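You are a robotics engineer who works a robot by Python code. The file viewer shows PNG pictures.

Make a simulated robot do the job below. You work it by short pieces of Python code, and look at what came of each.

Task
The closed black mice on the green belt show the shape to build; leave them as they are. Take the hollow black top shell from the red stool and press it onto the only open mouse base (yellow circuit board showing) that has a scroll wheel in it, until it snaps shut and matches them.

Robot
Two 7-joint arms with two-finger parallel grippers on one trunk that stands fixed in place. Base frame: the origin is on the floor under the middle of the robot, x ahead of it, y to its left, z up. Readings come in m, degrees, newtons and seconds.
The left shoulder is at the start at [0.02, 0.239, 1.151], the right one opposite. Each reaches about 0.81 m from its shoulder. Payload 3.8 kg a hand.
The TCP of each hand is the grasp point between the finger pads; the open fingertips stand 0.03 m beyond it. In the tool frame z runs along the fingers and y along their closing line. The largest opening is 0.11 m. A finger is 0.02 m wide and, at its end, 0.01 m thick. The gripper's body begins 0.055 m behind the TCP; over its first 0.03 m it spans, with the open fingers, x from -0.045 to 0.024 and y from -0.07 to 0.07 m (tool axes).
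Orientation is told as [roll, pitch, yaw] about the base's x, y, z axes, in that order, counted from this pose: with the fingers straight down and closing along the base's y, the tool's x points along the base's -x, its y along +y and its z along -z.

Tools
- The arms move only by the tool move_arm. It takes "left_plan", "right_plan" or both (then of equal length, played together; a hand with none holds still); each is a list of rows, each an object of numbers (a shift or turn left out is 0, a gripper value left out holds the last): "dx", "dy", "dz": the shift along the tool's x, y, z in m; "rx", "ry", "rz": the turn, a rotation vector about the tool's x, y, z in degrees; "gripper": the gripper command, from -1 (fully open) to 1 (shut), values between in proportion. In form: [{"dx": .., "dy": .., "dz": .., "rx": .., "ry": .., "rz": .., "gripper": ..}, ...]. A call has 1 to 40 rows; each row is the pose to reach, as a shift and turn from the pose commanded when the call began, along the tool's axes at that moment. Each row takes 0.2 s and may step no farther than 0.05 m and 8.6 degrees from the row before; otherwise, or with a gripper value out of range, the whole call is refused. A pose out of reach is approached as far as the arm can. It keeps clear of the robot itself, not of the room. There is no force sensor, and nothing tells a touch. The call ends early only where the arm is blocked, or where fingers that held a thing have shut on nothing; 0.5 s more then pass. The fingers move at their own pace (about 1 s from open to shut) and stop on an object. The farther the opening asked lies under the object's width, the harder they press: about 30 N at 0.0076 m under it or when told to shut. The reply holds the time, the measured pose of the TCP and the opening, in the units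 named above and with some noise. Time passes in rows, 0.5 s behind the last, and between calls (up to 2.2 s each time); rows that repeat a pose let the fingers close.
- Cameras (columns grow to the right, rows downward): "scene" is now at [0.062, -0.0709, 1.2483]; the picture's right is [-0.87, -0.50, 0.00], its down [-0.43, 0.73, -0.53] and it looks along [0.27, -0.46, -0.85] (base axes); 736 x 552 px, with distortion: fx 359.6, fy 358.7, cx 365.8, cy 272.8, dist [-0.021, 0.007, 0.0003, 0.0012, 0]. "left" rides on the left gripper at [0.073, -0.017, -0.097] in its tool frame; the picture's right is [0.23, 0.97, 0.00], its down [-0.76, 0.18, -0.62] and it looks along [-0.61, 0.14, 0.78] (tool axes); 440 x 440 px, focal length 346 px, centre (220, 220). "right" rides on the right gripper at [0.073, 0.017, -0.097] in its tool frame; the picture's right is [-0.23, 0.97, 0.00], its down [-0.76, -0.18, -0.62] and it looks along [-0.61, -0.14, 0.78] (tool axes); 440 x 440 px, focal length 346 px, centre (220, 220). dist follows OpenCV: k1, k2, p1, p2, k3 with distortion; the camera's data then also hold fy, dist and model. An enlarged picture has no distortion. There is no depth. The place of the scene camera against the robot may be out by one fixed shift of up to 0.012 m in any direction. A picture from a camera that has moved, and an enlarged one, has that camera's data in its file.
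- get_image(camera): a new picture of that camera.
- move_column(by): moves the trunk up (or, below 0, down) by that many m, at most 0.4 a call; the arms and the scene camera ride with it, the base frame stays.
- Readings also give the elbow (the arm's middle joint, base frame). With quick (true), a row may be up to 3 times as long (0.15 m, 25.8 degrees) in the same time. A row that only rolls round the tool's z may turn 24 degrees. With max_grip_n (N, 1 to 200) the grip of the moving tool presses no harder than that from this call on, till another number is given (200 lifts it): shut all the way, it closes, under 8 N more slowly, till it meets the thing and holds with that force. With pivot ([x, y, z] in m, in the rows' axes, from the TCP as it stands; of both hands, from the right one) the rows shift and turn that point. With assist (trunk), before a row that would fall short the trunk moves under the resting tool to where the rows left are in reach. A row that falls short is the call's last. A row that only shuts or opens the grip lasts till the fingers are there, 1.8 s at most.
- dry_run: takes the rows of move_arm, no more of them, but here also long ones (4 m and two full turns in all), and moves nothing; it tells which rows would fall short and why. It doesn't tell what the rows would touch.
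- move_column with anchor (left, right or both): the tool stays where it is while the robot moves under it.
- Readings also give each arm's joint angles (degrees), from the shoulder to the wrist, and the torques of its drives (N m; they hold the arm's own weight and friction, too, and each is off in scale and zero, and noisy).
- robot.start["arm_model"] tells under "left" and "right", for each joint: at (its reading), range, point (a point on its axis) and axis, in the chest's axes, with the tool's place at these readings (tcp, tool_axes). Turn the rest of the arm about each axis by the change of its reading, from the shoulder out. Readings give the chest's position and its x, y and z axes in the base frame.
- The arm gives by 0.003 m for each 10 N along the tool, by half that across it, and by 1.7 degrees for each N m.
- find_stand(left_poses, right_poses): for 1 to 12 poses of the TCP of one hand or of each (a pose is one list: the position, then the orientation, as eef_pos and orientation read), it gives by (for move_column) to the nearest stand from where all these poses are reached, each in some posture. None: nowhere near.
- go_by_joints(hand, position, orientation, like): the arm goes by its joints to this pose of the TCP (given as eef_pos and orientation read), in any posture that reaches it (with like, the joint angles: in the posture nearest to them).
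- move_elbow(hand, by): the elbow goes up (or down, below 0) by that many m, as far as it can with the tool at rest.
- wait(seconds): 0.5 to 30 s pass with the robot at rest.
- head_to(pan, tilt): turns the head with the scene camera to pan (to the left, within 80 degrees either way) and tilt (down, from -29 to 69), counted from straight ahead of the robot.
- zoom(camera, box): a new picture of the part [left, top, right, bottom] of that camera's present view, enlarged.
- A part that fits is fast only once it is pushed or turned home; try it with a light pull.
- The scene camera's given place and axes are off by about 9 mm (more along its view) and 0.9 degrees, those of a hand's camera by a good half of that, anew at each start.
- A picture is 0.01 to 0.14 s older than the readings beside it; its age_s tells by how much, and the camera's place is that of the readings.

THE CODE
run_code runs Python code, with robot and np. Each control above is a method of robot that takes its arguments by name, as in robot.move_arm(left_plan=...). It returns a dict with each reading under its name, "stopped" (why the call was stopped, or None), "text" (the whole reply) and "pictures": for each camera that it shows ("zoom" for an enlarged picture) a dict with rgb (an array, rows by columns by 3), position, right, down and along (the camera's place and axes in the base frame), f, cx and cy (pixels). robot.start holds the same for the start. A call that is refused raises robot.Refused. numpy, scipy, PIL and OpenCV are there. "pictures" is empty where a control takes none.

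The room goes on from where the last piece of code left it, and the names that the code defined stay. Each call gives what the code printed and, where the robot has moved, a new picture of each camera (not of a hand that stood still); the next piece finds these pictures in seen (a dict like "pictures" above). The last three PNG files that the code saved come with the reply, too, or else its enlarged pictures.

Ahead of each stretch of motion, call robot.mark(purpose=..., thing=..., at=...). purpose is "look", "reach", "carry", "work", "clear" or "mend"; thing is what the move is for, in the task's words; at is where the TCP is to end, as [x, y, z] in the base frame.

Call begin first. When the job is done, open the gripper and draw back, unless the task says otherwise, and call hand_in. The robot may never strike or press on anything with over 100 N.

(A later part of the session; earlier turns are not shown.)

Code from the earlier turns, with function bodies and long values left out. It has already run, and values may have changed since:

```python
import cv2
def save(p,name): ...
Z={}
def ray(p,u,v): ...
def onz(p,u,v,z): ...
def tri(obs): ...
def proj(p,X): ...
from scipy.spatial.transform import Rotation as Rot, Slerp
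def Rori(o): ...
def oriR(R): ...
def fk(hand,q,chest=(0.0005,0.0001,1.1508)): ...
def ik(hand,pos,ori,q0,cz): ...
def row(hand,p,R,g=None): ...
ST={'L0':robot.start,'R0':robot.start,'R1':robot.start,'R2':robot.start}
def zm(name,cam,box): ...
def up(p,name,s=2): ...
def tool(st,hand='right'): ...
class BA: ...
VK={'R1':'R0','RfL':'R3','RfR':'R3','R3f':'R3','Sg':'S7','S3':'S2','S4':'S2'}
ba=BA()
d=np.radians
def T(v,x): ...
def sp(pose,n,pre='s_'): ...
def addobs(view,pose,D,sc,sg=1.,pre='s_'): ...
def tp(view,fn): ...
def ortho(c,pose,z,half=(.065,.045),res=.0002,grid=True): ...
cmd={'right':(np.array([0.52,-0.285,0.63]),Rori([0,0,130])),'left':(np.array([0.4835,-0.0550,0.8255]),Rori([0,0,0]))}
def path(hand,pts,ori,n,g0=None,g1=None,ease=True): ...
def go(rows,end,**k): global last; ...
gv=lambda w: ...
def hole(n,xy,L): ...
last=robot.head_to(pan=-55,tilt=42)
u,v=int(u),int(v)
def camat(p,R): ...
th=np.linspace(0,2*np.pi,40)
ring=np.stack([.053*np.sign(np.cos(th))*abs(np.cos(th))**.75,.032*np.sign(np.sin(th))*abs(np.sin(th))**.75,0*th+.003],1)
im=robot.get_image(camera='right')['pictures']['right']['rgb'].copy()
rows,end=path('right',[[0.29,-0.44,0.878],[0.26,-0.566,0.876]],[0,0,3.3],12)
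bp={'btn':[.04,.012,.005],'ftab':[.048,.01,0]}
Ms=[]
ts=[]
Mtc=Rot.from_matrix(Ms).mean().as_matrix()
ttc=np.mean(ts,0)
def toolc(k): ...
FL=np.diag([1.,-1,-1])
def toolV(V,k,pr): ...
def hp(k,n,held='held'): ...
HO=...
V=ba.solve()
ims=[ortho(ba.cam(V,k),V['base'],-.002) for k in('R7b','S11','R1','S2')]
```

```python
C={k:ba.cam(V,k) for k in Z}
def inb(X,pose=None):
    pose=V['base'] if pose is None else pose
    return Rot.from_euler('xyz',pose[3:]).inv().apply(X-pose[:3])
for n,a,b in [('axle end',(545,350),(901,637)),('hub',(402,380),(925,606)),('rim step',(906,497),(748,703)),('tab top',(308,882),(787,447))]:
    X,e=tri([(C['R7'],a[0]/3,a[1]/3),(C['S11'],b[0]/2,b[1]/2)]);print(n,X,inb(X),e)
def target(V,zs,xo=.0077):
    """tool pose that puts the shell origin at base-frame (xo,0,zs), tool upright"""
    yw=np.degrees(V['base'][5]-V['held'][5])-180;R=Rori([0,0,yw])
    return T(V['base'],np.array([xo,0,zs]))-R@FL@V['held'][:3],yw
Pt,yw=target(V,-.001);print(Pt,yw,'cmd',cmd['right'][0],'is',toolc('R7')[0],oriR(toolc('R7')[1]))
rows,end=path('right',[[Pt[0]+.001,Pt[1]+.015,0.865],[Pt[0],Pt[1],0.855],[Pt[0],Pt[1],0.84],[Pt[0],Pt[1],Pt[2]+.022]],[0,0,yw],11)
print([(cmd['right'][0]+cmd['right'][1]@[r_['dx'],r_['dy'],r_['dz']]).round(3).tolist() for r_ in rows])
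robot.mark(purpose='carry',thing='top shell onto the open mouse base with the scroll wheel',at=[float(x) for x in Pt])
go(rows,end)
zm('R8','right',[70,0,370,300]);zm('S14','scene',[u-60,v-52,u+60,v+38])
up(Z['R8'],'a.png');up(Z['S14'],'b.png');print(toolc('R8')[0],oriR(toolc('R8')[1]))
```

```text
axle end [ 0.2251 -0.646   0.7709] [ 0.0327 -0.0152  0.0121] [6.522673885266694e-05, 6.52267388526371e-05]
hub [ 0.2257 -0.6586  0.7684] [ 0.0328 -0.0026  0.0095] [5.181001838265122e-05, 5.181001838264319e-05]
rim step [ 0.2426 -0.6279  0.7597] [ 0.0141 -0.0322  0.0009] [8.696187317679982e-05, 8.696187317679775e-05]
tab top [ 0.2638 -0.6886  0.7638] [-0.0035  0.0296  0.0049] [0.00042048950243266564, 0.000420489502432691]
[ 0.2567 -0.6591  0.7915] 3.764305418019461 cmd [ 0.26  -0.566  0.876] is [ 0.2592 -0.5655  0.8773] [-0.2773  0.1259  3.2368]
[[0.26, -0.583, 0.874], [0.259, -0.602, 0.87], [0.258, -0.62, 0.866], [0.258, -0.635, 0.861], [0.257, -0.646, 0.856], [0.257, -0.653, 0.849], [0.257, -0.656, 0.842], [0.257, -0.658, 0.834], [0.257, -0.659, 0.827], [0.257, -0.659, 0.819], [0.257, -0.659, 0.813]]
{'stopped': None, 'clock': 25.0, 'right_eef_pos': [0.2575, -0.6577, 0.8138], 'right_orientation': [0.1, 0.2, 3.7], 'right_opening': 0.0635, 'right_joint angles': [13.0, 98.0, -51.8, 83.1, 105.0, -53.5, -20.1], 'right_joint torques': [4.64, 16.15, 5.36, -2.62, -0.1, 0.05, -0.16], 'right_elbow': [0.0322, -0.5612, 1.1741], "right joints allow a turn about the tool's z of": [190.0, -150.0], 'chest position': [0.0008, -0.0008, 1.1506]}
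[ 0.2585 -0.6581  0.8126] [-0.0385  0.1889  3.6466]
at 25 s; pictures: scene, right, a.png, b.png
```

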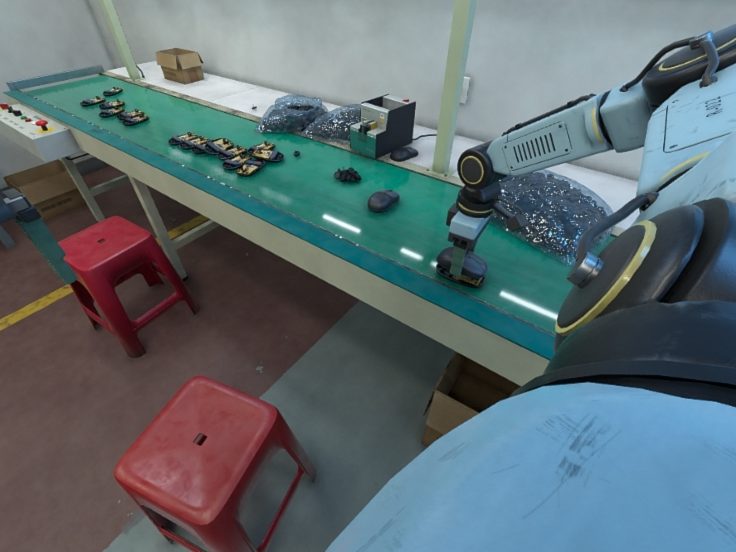

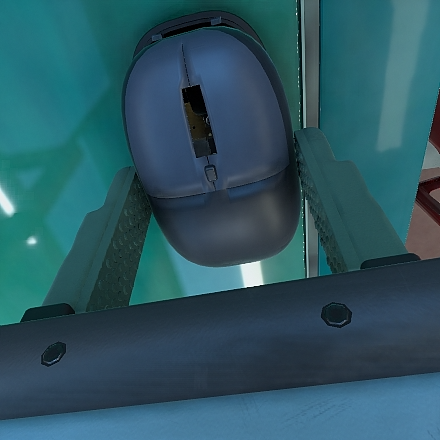

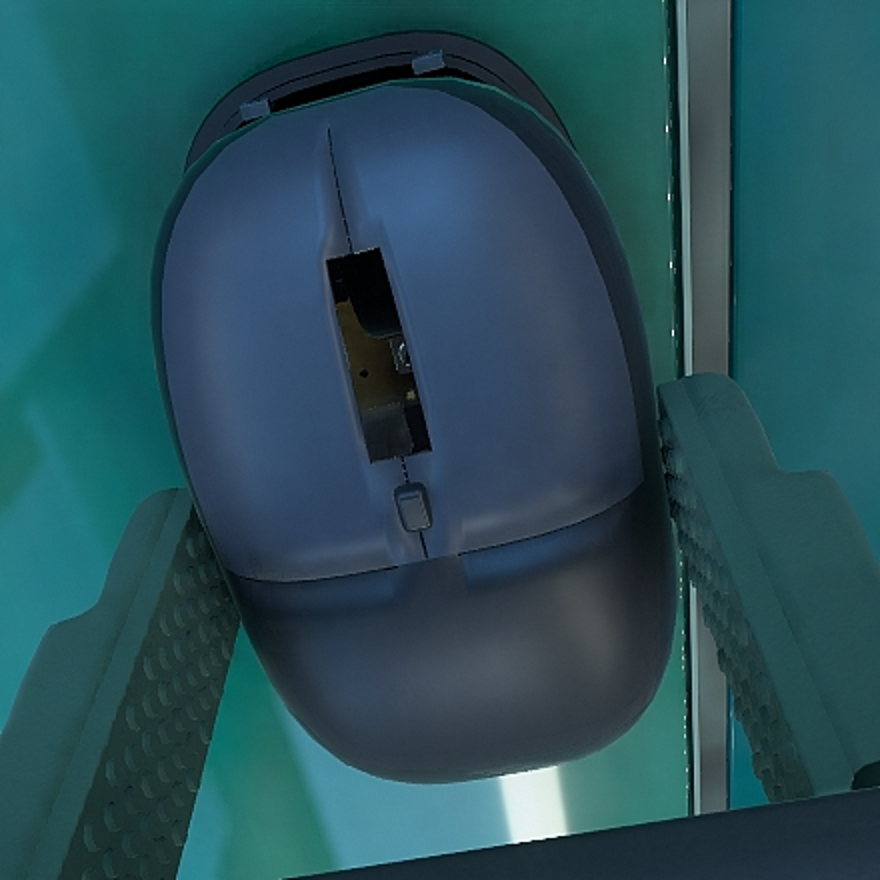

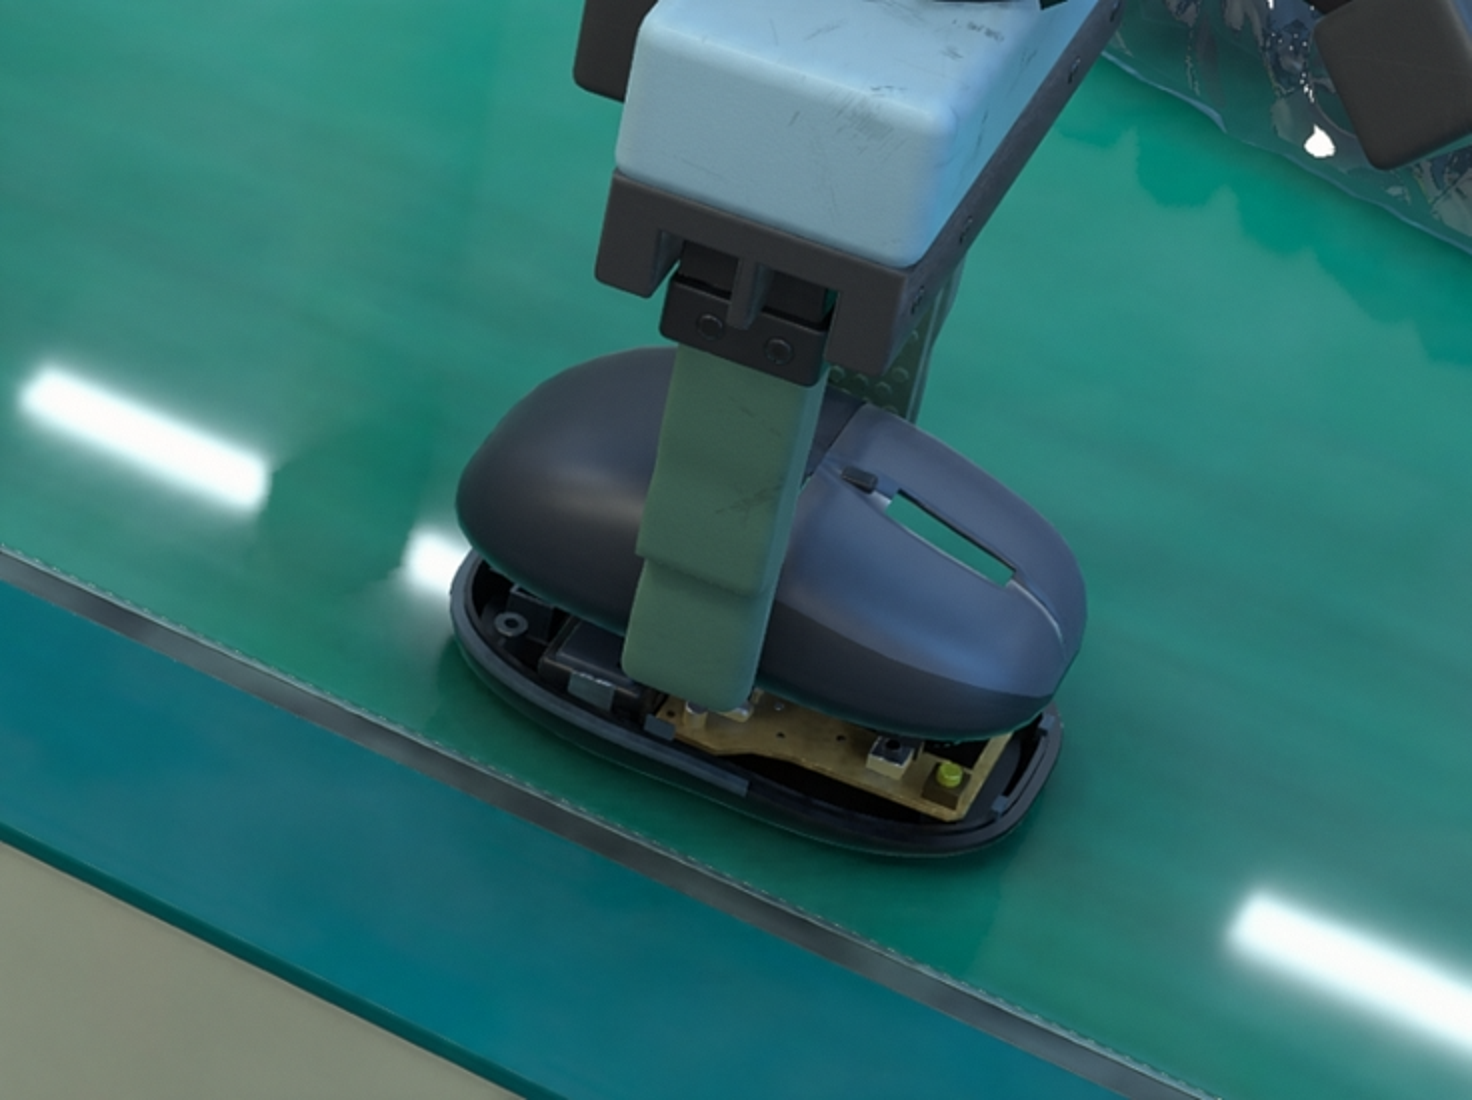

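```python
for n in ba.P:
    if n.startswith('v_'): ba.P[n]['sig']=np.array([.0005]*3+[d(.08)]*3)
ba.add('v_R8',np.zeros(6),[.0006]*3+[d(.08)]*3);ba.add('v_S14',np.zeros(6),[.0005]*3+[d(.08)]*3)
addobs('R8','base',{'ftab+':(254.5,110.5),'ftab-':(427,63.5),'hC':(363.5,373)},2,.6,'b_')
addobs('S14','base',{'btn-':(950,772),'ftab-':(1000,804),'boss-':(511,624),'hD':(841,738.5),'hE':(780,736),'hF':(671,714),'solder':(779,707)},2,.7,'b_')
for n,uv in {'slotR+':(901,488),'slotF+':(1018,571),'slotF-':(1004,588),'slotR-':(883,512),'dpi':(860,475),'seamC':(824,459)}.items(): ba.obs.append(('S14',n,hp('R8',n),np.array(uv)/2,1))
V=ba.solve()
def rel(V,k,base='base',held='held'):
    p,R=toolV(V,k,toolc(k));Rs=R@FL@Rot.from_euler('xyz',V[held][3:]).as_matrix();ps=p+R@FL@V[held][:3]
    Rb=Rot.from_euler('xyz',V[base][3:]).as_matrix()
    return Rb.T@(ps-V[base][:3]),Rot.from_matrix(Rb.T@Rs).as_euler('xyz',degrees=True)
print(rel(V,'R8'))
for n in('base','held','v_R8','v_R7','b_dpisw','s_dpi','s_slotF','s_slotR','cam_right'):print(n,V[n],ba.sd[n])
zm('R8a','right',[140,0,240,100]);zm('R8b','right',[160,80,240,160]);VK['R8a']=VK['R8b']='R8'
def gam(im,g=.55): return (255*(im/255.)**g).astype(np.uint8)
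ims=[]
for k in('R8a','R8b'):
    im=cv2.resize(gam(Z[k]['rgb']),None,fx=2,fy=2,interpolation=cv2.INTER_CUBIC);c=ba.cam(V,k)
    for n in('ftab+','ftab-','hC','dpisw','chip'):
        cv2.drawMarker(im,tuple((2*proj(c,sp('base',n,'b_')(V))).astype(int).tolist()),(255,0,0),0,9)
    for n in('slotF+','slotF-','slotR+','slotR-'):
        cv2.drawMarker(im,tuple((2*proj(c,hp('R8',n)(V))).astype(int).tolist()),(0,255,0),0,9)
    ims.append(im)
save(np.hstack(ims),'a.png')
```

```text
cost 48.43906188768308 472 176
R3 slotF-[ 0.3 -1.1] slotF+[-0.3 -0. ] slotR-[ 0.3 -0.8] slotR+[-0.4 -0. ] seamC[-0.3 -0.1] seam-[-0.6  0.6] dpi[0.8 1.6] h2[-0.4 -0.9]
L3 seam-[-0.3  0.3] seam+[0.5 0.1] seamC[-0.5 -0.7] slotF-[-0.6  0.4] slotF+[-0.4 -0.1] slotR-[ 0.2 -0. ] slotR+[0.9 0.3] dpi[0.6 0.3] h1[ 0.2 -0.5] h2[ 0.  -0.9] h3[-0.4 -0.4]
S7 seam-[0.3 0.5] slotF+[-0.4 -0.4] slotF-[ 1.7 -0.2] slotR+[-0.5  0.4] slotR-[1.1 0.5] dpi[ 0.5 -0.4] seamC[-1.4 -0.6] h1[-0.1 -0. ] h2[-1.9 -0.8] h3[1.6 0.3]
L0 dpi[-0.9  0.9] seam-[-0.4 -0.6] seam+[ 1.1 -0.1]
R0 dpi[0.6 0.9] seam-[-0.6 -0.5]
S3 dpi[-0.4  1. ] seam-[ 0.6 -0.2]
RfL tip[ 0.2 -0.1] tip[1.2 0.6]
RfR tip[-0.7  0.3] tip[ 0.2 -1. ]
Sg tip[-1.8 -0.4] tip[-0.5 -1.6] tip[-0.8 -1.3] screw[0.5 1. ] screw[0.8 0.6] screwo[-0.   0.9] screwo[0.7 0. ]
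R3f screw[-0.1  0.5] screw[0. 0.]
R1 boss+[0.  0.5] boss-[ 0.1 -1.5] boxF+[ 0.2 -0.2] boxF-[-0.1  1.5] boxR-[-0.5 -0.7] boxR+[ 0.4 -0. ]
S2 boss+[0.1 0.1] boss-[ 0.8 -0.1] boxR+[-0.3 -0. ] boxR-[-1.2 -0.7] boxF-[-0.7 -0.6] boxF+[ 0.2 -0.2] btn-[0.8 0.5] ftab-[-0.2  0.2] dpisw[0.8 0.7] chip[-0.5  0.3] hA[ 0.1 -0.4] hB[-0.2 -0.2] hE[0.1 0.2] hF[ 0.4 -0.2] cap[-0.1 -0.3]
R4 slotF-[-0.1  0.4] slotF+[0.5 0.6] slotR-[0.1 0.1] slotR+[0.7 0.2] seamC[ 0.  -0.8] seam-[-0.4  0.1] dpi[-0.3 -0.7] h1[-0.3 -0.3] h2[ 0.8 -0.1] h3[-1.6  1.5]
S8 screw[-0.2 -0.8] screwo[-0.6  0.3] screwo[-0.5 -0.9]
R7 btn+[-0.2  0.5] btn-[-0.2  0.4] ftab+[ 0.8 -0. ] ftab-[-0.1 -0.3] boss+[ 0.2 -0.1] boss-[0.5 0.2] boxF+[-0.4 -0.5] boxF-[-0.1  0. ] boxR-[-0.1  0.4] boxR+[-0.4 -0.3] dpisw[0.  0.3] chip[ 0.  -0.1] hA[-0. -0.] hB[0. 0.] hC[-0.  0.] hD[0.  0.1] hE[0.  0.1] hF[-0.1 -0.3] solder[0. 0.] cap[0.  0.1]
S11 btn+[0.1 0.4] btn-[0.3 0.5] ftab+[-0.5 -0.6] ftab-[ 0.2 -0.1] boss+[-0.3  0.2] boss-[ 0.2 -0.2] dpisw[-0.   0.3] chip[ 0.  -0.3] hA[0.  0.1] hB[0.1 0. ] hC[0.2 0.2] hD[0.  0.1] hE[ 0.  -0.1] hF[-0.2 -0.1] solder[ 0.3 -0.1] cap[0.2 0.1]
R7s slotF-[-0.3 -0.5] slotF+[ 0.5 -0.1] slotR-[-0.1 -0.2] slotR+[0.4 0.2] seamC[-0.4  0.3] seam-[-0.  -0.3] dpi[-0.1  0.2]
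S12 slotR+[-0.  -0.2] slotF+[-1.1 -1.2] slotF-[-1.   0.6] slotR-[ 0.5 -0.3] dpi[0.2 0.4] seamC[-0.4 -0.5]
R8 ftab+[-0.4 -0.2] ftab-[ 0.3 -0.1] hC[0.  0.2]
S14 btn-[-0.1  0.1] ftab-[-0.1 -0.4] boss-[ 0.1 -0.1] hD[ 0.1 -0. ] hE[0.  0.1] hF[-0.2  0. ] solder[-0.2  0.1] slotR+[-0.2 -0.2] slotF+[-0.5 -1.2] slotF-[0.3 0.5] slotR-[ 0.8 -0.1] dpi[0.7 0.8] seamC[-0.4  0.3]
(array([ 0.0067, -0.0015,  0.0203]), array([-0.0574, -0.2693, -0.1756]))
base [ 0.259  -0.6596  0.7587  0.0004 -0.      3.2023] [0.0006 0.0006 0.0008 0.0017 0.0017 0.0029]
held [ 0.0057  0.0002 -0.0337 -0.0011 -0.001  -0.0059] [0.0005 0.0004 0.0006 0.0066 0.0064 0.0054]
v_R8 [-0.0004  0.0003  0.0001  0.0002  0.0004 -0.0002] [0.0004 0.0004 0.0005 0.0014 0.0013 0.0014]
v_R7 [-0.0003 -0.0004 -0.0003 -0.0004 -0.0006  0.0005] [0.0004 0.0004 0.0004 0.0012 0.0012 0.0013]
b_dpisw [ 0.0148 -0.0006  0.0051] [0.0002 0.0004 0.0006]
s_dpi [ 0.0068 -0.      0.0273] [0.0002 0.     0.0003]
s_slotF [0.0346 0.0031 0.0178] [0.0002 0.0001 0.0003]
s_slotR [0.0127 0.0037 0.025 ] [0.0001 0.0001 0.0002]
cam_right [ 0.0006 -0.0004 -0.0009 -0.0079 -0.0038  0.0029] [0.0004 0.0005 0.0007 0.0016 0.0013 0.0015]
at 25 s; pictures: a.png
```

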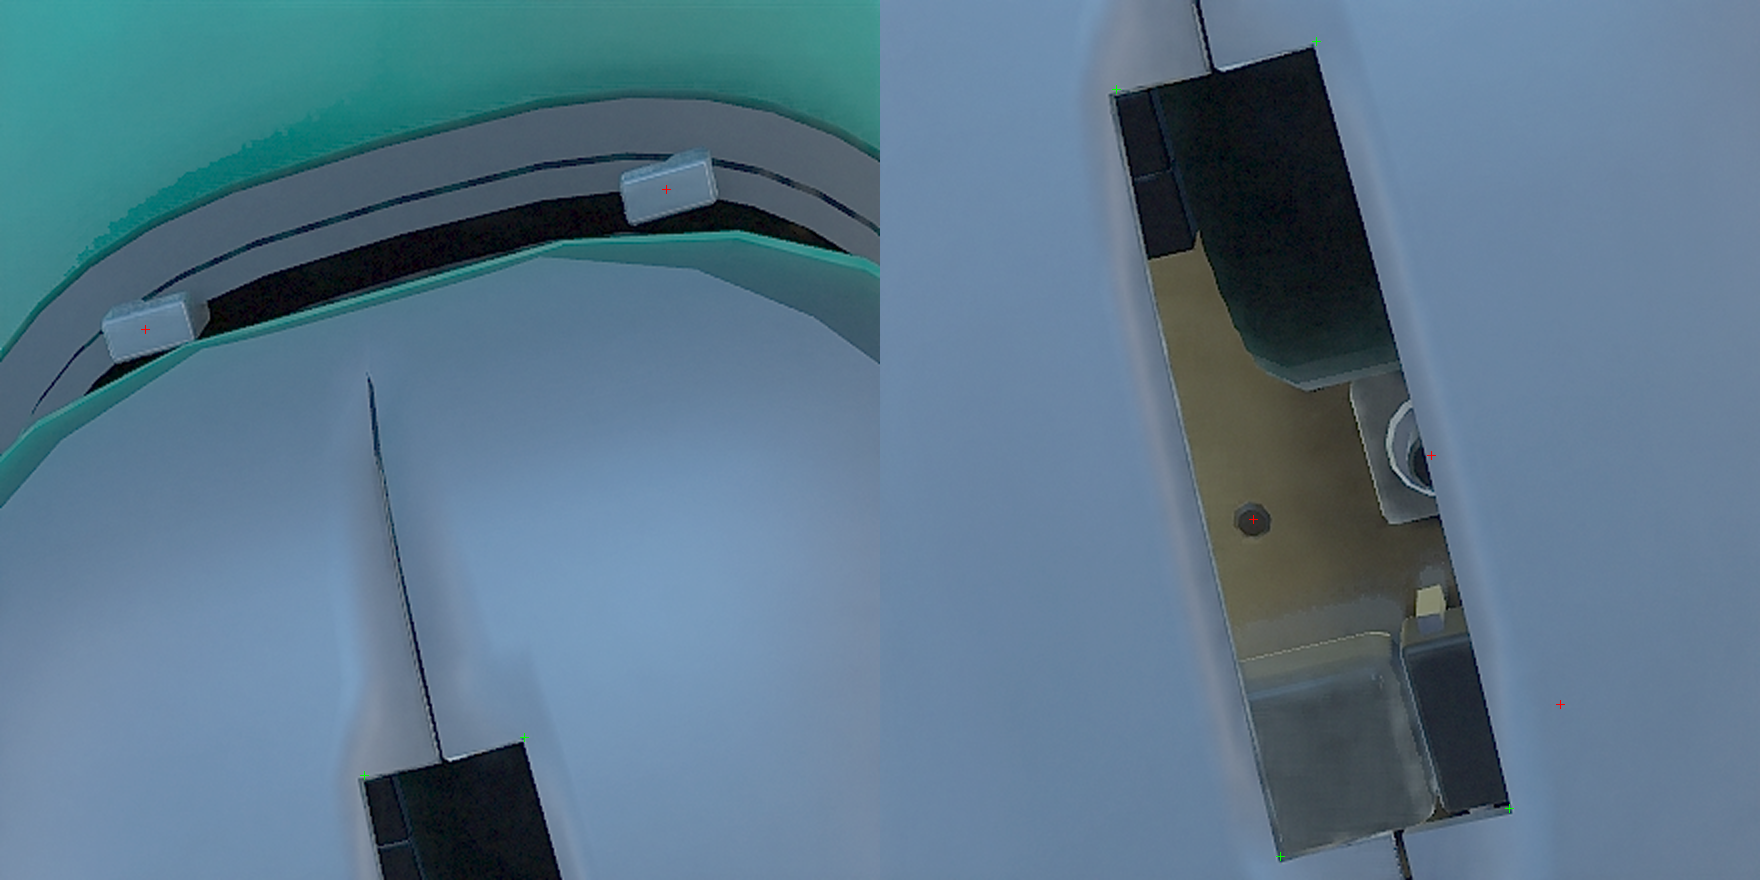

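```python
Rb=Rot.from_euler('xyz',V['base'][3:]).as_matrix()
e=np.array([.0079,0,.0065])-rel(V,'R8')[0];dW=Rb@(e*[.85,.85,1]);print(dW)
p0=cmd['right'][0];Pn=p0+dW
rows,end=path('right',[Pn+[0,0,.005],Pn],[0,0,yw+.1],4)
go(rows,end)
zm('R9','right',[70,0,370,300]);zm('S15','scene',[u-60,v-52,u+60,v+38])
zm('R9a','right',[140,0,240,100]);zm('R9b','right',[160,80,240,160]);VK['R9a']=VK['R9b']='R9'
save(np.hstack([cv2.resize(gam(Z[k]['rgb']),None,fx=2,fy=2,interpolation=cv2.INTER_CUBIC) for k in('R9a','R9b')]),'a.png')
up(gam(Z['S15']['rgb'],.7),'b.png');print(Pn,toolc('R9')[0],oriR(toolc('R9')[1]),rel(V,'R9'))
```

```text
[-0.0009 -0.0014 -0.0138]
{'stopped': None, 'clock': 26.1, 'right_eef_pos': [0.2553, -0.6586, 0.7998], 'right_orientation': [0.1, 0.2, 3.7], 'right_opening': 0.0635, 'right_joint angles': [12.6, 96.2, -52.2, 81.4, 104.4, -52.6, -20.7], 'right_joint torques': [4.58, 16.29, 4.94, -2.68, 0.0, 0.06, -0.22], 'right_elbow': [0.0338, -0.5608, 1.1643], "right joints allow a turn about the tool's z of": [190.0, -150.0], 'chest position': [0.0007, -0.0007, 1.1506]}
[ 0.2558 -0.6604  0.7996] [ 0.2556 -0.6604  0.7981] [-0.0668  0.2154  3.6846] (array([0.0094, 0.0009, 0.0057]), array([-0.0179, -0.2732, -0.1288]))
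at 26 s; pictures: scene, right, a.png, b.png
```

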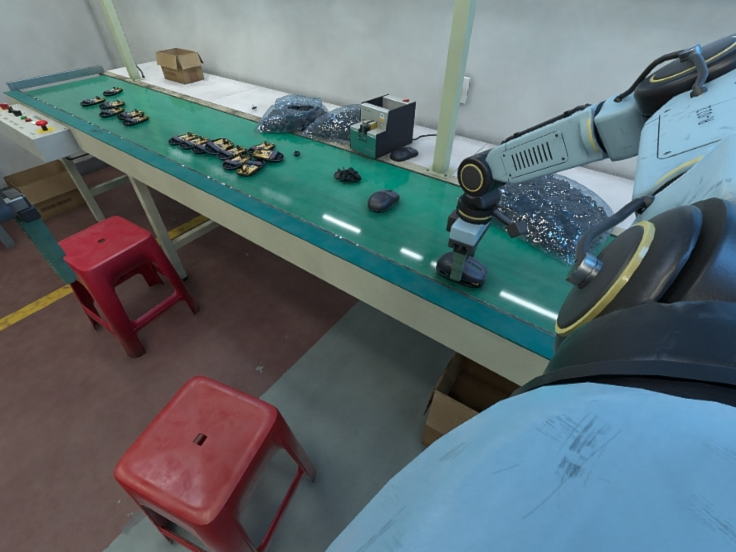

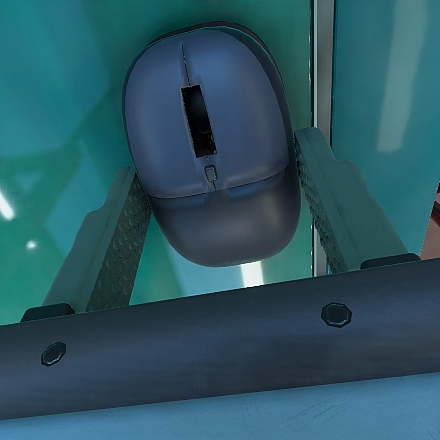

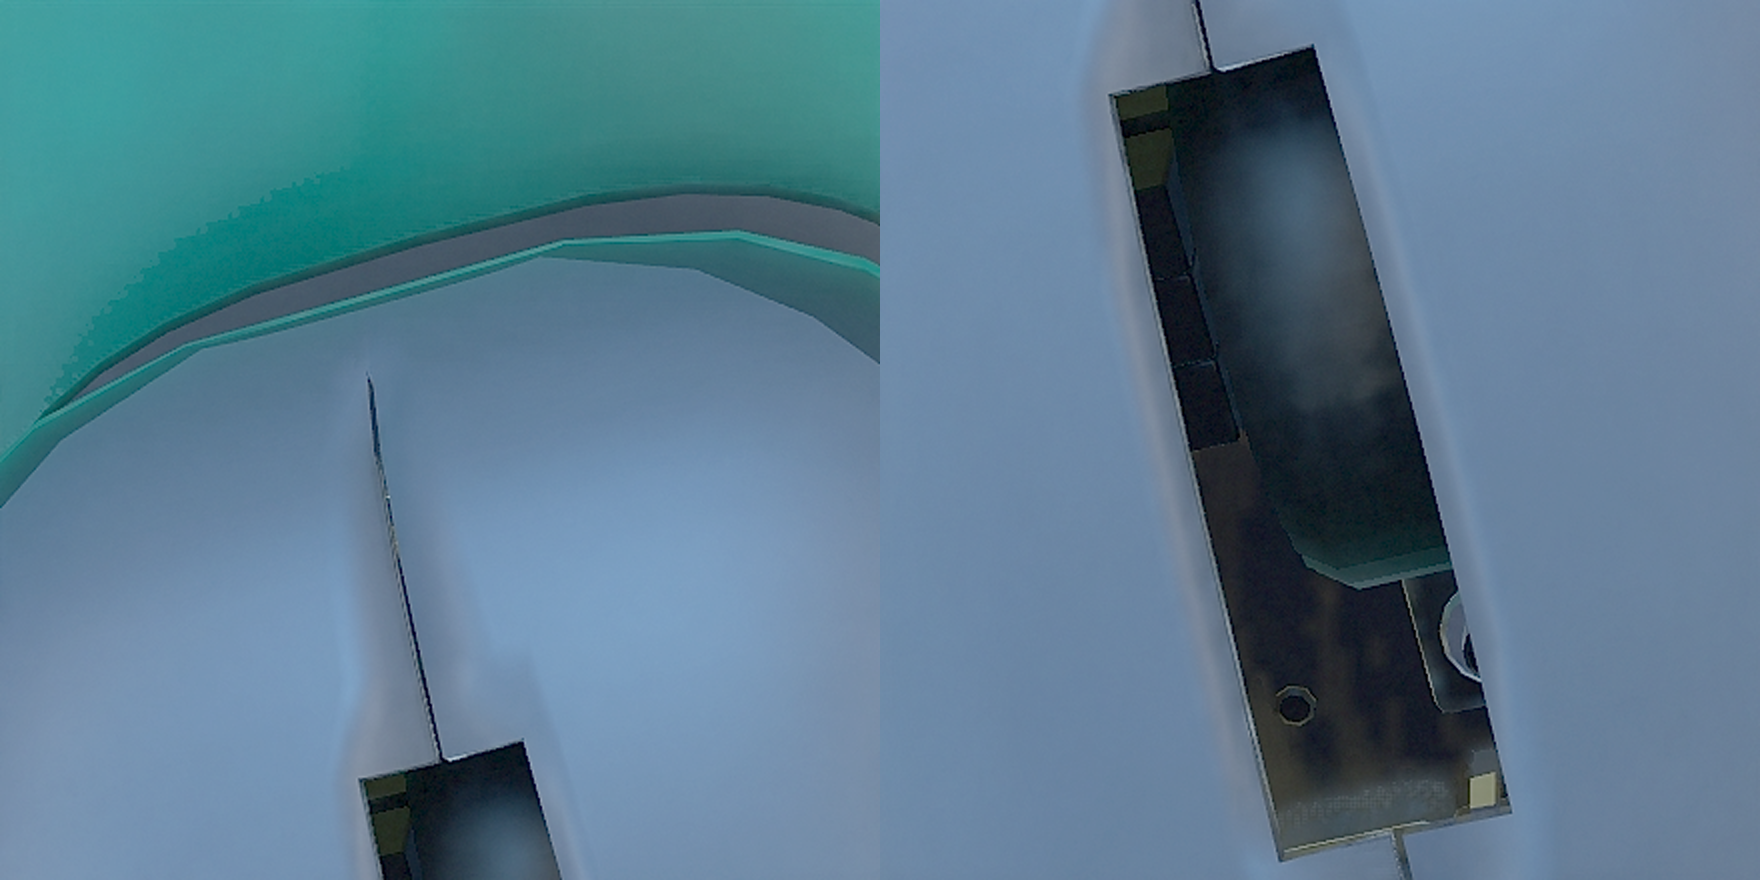

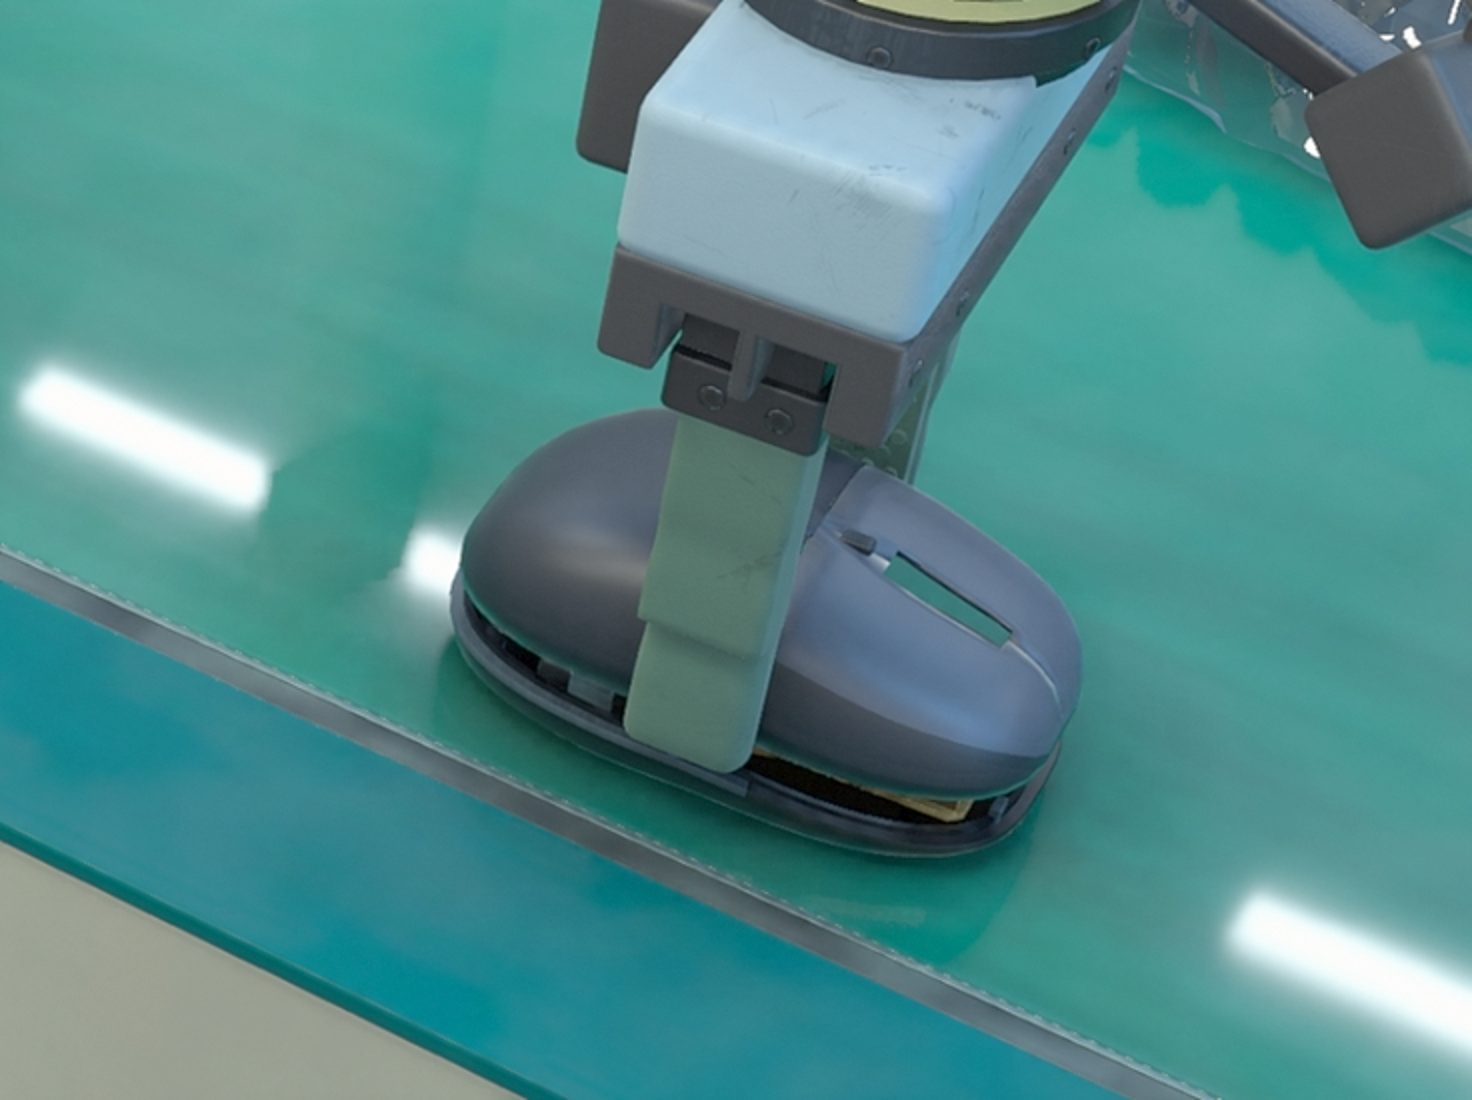

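```python
ba.add('v_R9',np.zeros(6),[.0007]*3+[d(.08)]*3);VK['S15']='S14'
for k in('position','right','down','along'):
    print(Z['S15'][k]-Z['S14'][k]);Z['S15'][k]=Z['S14'][k]
addobs('R9b','base',{'hC':(1295-880,705)},2,1.,'b_')
addobs('R8b','base',{'hC':(1252.5-880,520)},2,1.,'b_')
for n,uv in {'slotR+':(899,551),'slotF+':(1015,632),'slotF-':(1001,649),'slotR-':(882,574),'dpi':(859,538),'seamC':(823,522)}.items(): ba.obs.append(('S15',n,hp('R9',n),np.array(uv)/2,1))
V=ba.solve(False)
print(rel(V,'R8'),rel(V,'R9'),V['v_R9'],ba.sd['v_R9'],toolV(V,'R9',toolc('R9'))[0])
# predicted side view of the wheel's edge
c=ba.cam(V,'R9b');im=cv2.resize(gam(Z['R9b']['rgb']),None,fx=2,fy=2,interpolation=cv2.INTER_CUBIC)
for yy,rr,col in((0,.0115,(255,0,0)),(.003,.0105,(255,255,0))):
    W=np.stack([.0328+rr*np.cos(th),0*th+yy,.0105+rr*np.sin(th)],1)
    cv2.polylines(im,[(2*proj(c,T(V['base'],W))).astype(np.int32)],True,col,1)
save(im,'a.png')
def wrench(st,ref):
    q=np.array(st['right_joint angles']);p,R,_=fk('right',q);J=[]
    for i in range(7):
        dq=q.copy();dq[i]+=.01;J.append((fk('right',dq)[0]-p)/np.radians(.01))
    dt=np.array(st['right_joint torques'])-np.array(ref['right_joint torques'])
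    return np.linalg.lstsq(np.array(J),dt,rcond=None)[0]
print(wrench(ST['R9'],ST['R8']))
```

```text
[-0.0001  0.0002  0.    ]
[0. 0. 0.]
[ 0.     -0.0001 -0.0001]
[ 0.0001 -0.0001  0.0001]
cost 50.52797951050063 494 182
(array([ 0.0067, -0.0015,  0.0204]), array([-0.0723, -0.29  , -0.2037])) (array([0.0086, 0.0006, 0.006 ]), array([-0.0444, -0.2705, -0.1505])) [ 0.0005  0.0003  0.0002  0.0002 -0.0003  0.0001] [0.0004 0.0004 0.0004 0.0014 0.0013 0.0014] [ 0.2561 -0.6601  0.7983]
[-0.6126 -0.0775  0.05  ]
at 26 s; pictures: a.png
```

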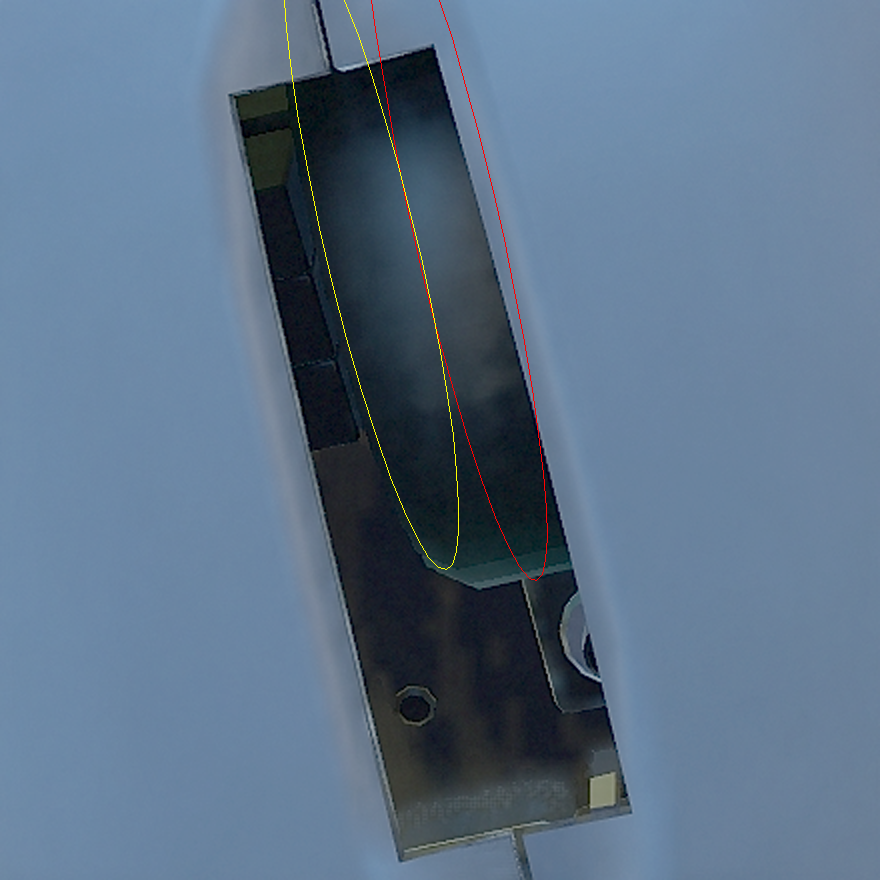

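```python
Pp=cmd['right'][0]+[.0002,.0004,-.014]
robot.mark(purpose='work',thing='press the top shell onto the mouse base until it snaps shut',at=[float(x) for x in Pp])
rows,end=path('right',[Pp+[0,0,.008],Pp],cmd['right'][1],7)
go(rows,end)
def look(n):
    zm('R'+n,'right',[70,0,370,300]);zm('S'+n+'x','scene',[u-60,v-52,u+60,v+38])
    zm('R'+n+'a','right',[140,0,240,100]);zm('R'+n+'b','right',[160,80,240,160]);VK['R'+n+'a']=VK['R'+n+'b']='R'+n
    save(np.hstack([cv2.resize(gam(Z[k]['rgb']),None,fx=2,fy=2,interpolation=cv2.INTER_CUBIC) for k in('R'+n+'a','R'+n+'b')]),'a.png')
    up(gam(Z['S'+n+'x']['rgb'],.7),'b.png');print('cmd',cmd['right'][0],'is',toolc('R'+n)[0],oriR(toolc('R'+n)[1]),rel(V,'R'+n),'force',wrench(last,ST['R9']))
look('10')
```

```text
{'stopped': None, 'clock': 27.8, 'right_eef_pos': [0.2562, -0.6587, 0.7899], 'right_orientation': [0.0, -0.2, 3.8], 'right_opening': 0.0635, 'right_joint angles': [12.3, 94.8, -52.3, 80.4, 103.8, -51.9, -20.9], 'right_joint torques': [3.55, 11.38, 3.8, -2.74, -0.01, 0.43, -0.24], 'right_elbow': [0.0358, -0.5633, 1.1601], "right joints allow a turn about the tool's z of": [190.0, -150.0], 'chest position': [0.0, 0.002, 1.1509]}
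cmd [ 0.256  -0.66    0.7856] is [ 0.2561 -0.6585  0.79  ] [-0.1811  0.0001  3.7348] (array([ 0.0085, -0.001 , -0.0023]), array([ 0.0766, -0.0704, -0.1038])) force [  4.7344  -2.2186 -12.5251]
at 28 s; pictures: scene, right, a.png, b.png
```

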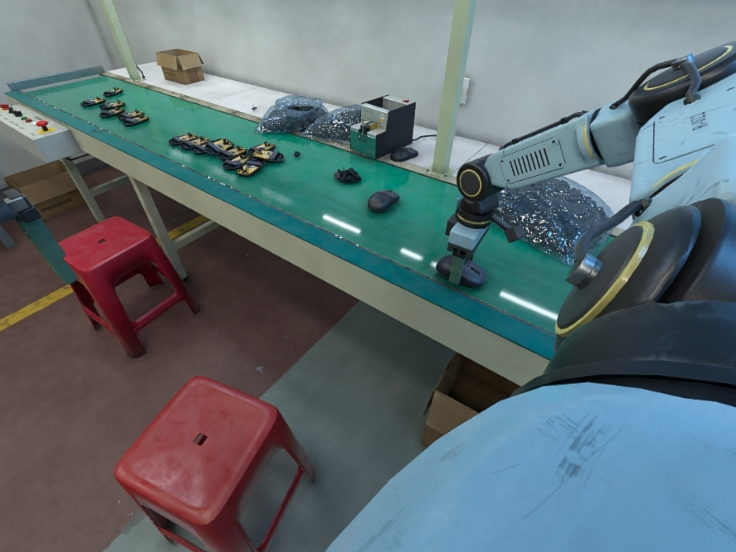

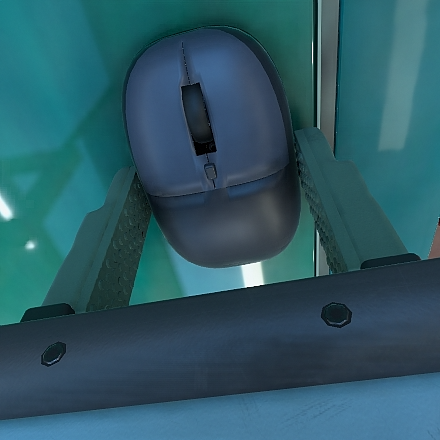

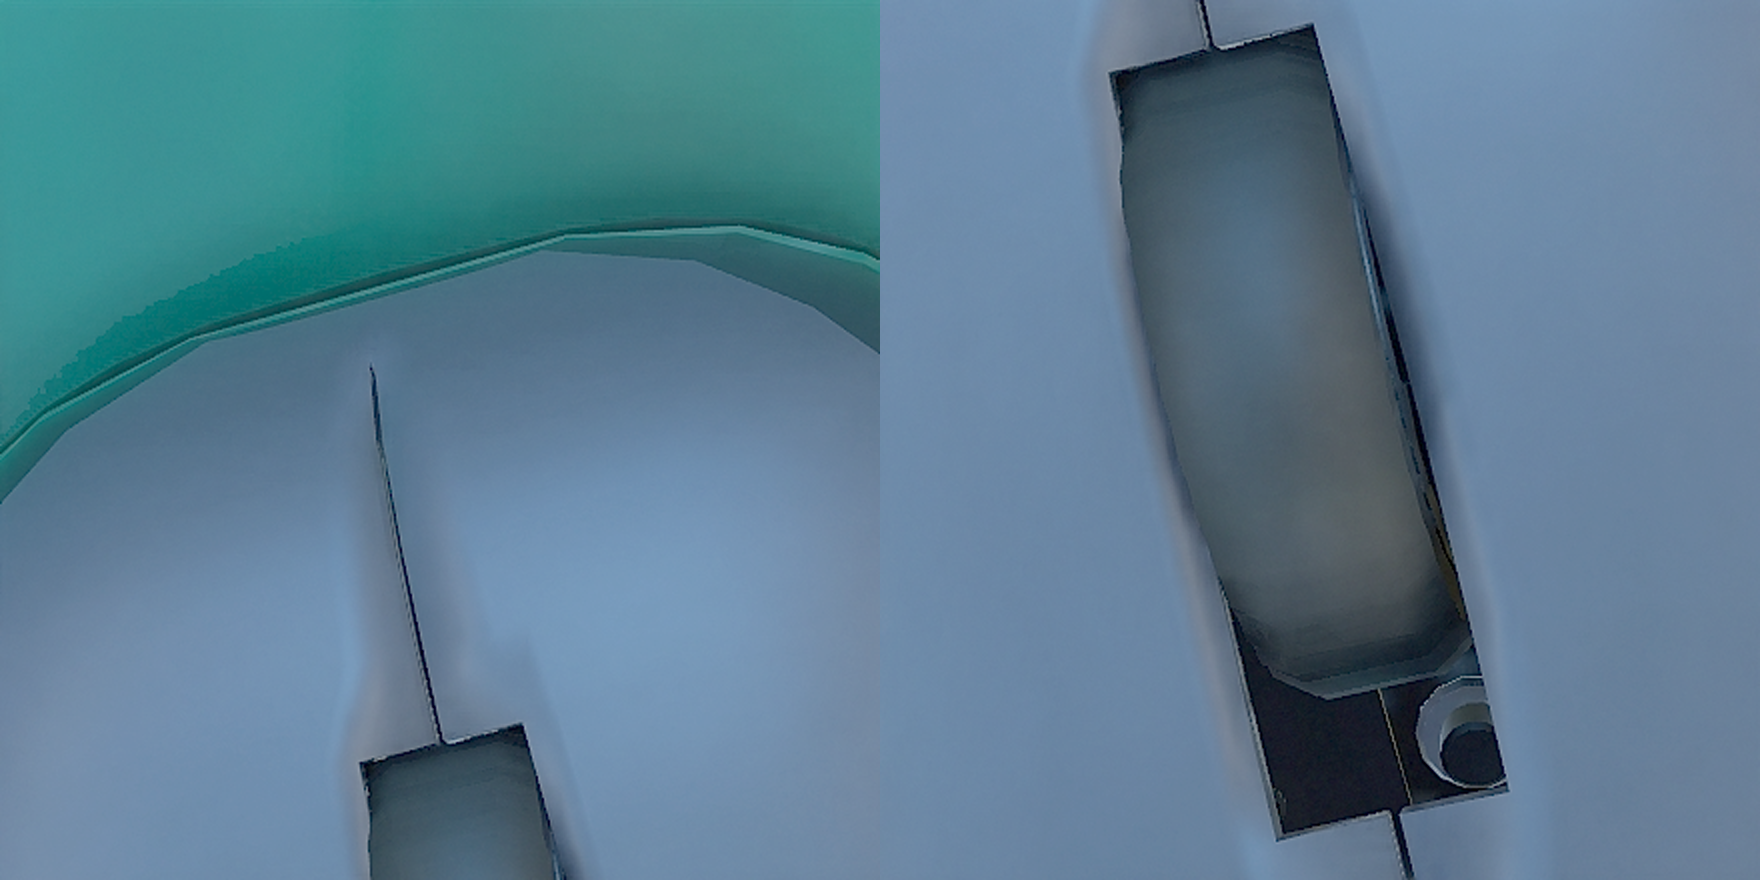

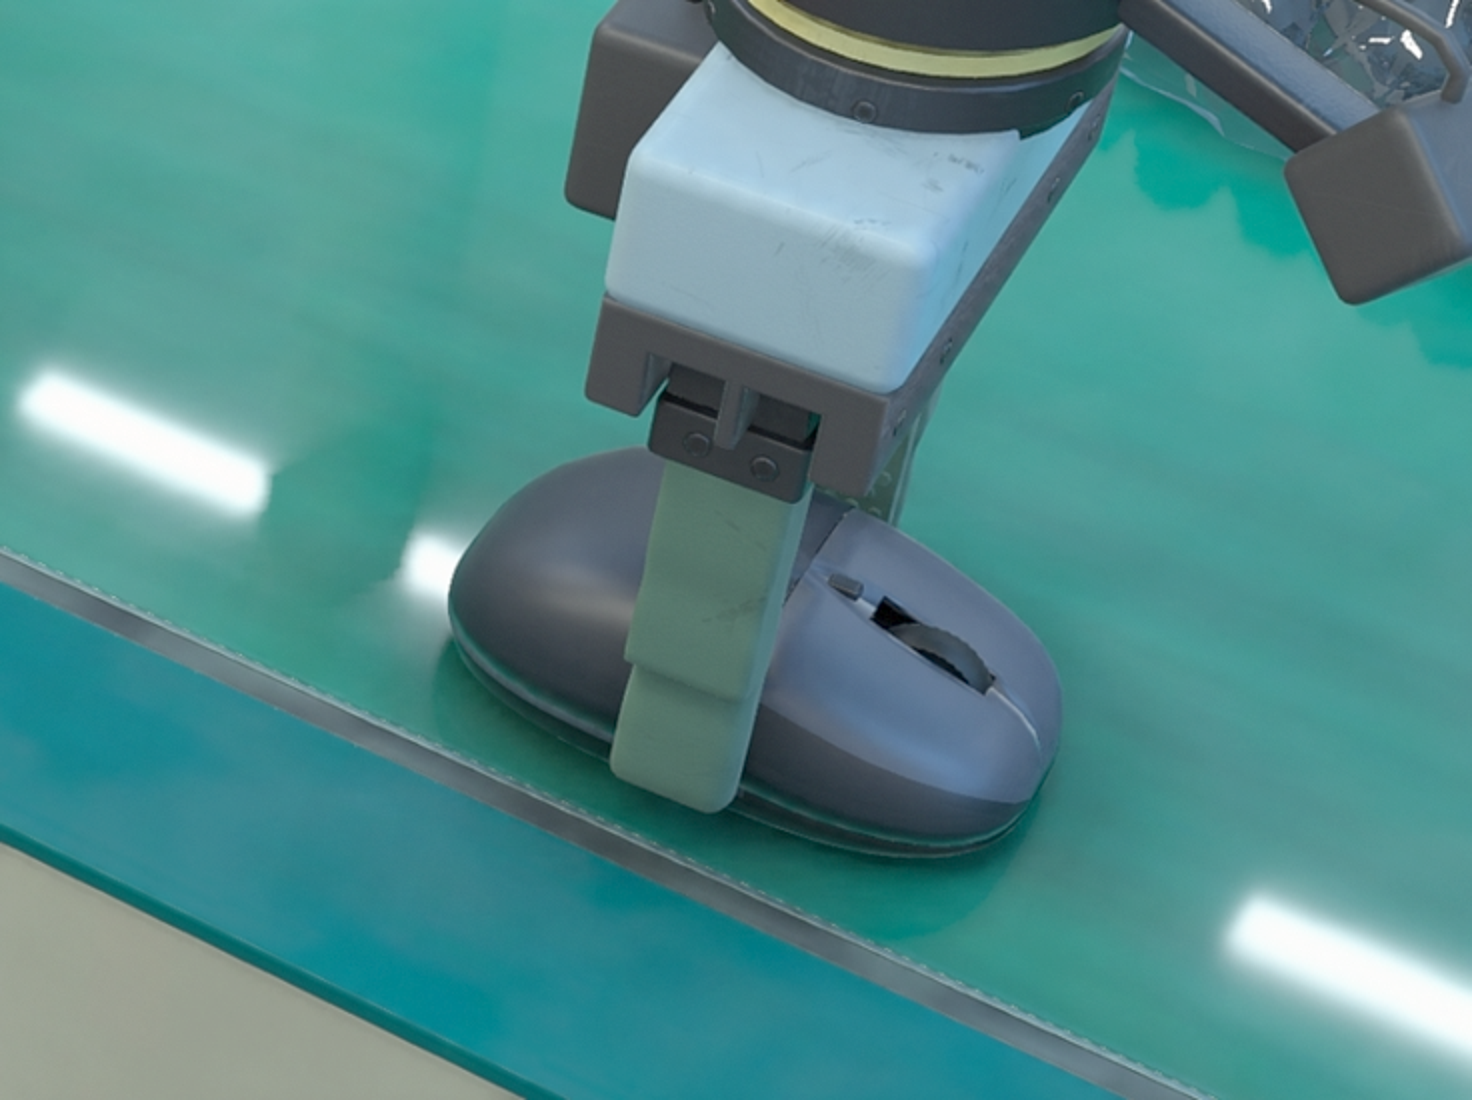

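```python
Pp=cmd['right'][0]+[0,0,-.005]
robot.mark(purpose='work',thing='press the top shell onto the mouse base until it snaps shut',at=[float(x) for x in Pp])
rows,end=path('right',[Pp],cmd['right'][1],3)
go(rows,end)
look('11')
```

```text
{'stopped': None, 'clock': 28.5, 'right_eef_pos': [0.2564, -0.6588, 0.7898], 'right_orientation': [-0.1, -0.2, 3.6], 'right_opening': 0.0635, 'right_joint angles': [12.3, 94.6, -52.2, 80.1, 103.8, -52.0, -21.0], 'right_joint torques': [2.36, 7.79, 2.08, -2.56, -0.36, 0.72, -0.21], 'right_elbow': [0.0379, -0.5656, 1.1537], "right joints allow a turn about the tool's z of": [190.0, -150.0], 'chest position': [-0.001, 0.0018, 1.1495]}
cmd [ 0.256  -0.66    0.7806] is [ 0.2562 -0.6586  0.7899] [-0.1828 -0.0074  3.6889] (array([ 0.0084, -0.0009, -0.0024]), array([ 0.0782, -0.0629, -0.1497])) force [  6.8671  -3.8044 -22.149 ]
at 29 s; pictures: scene, a.png, b.png
```

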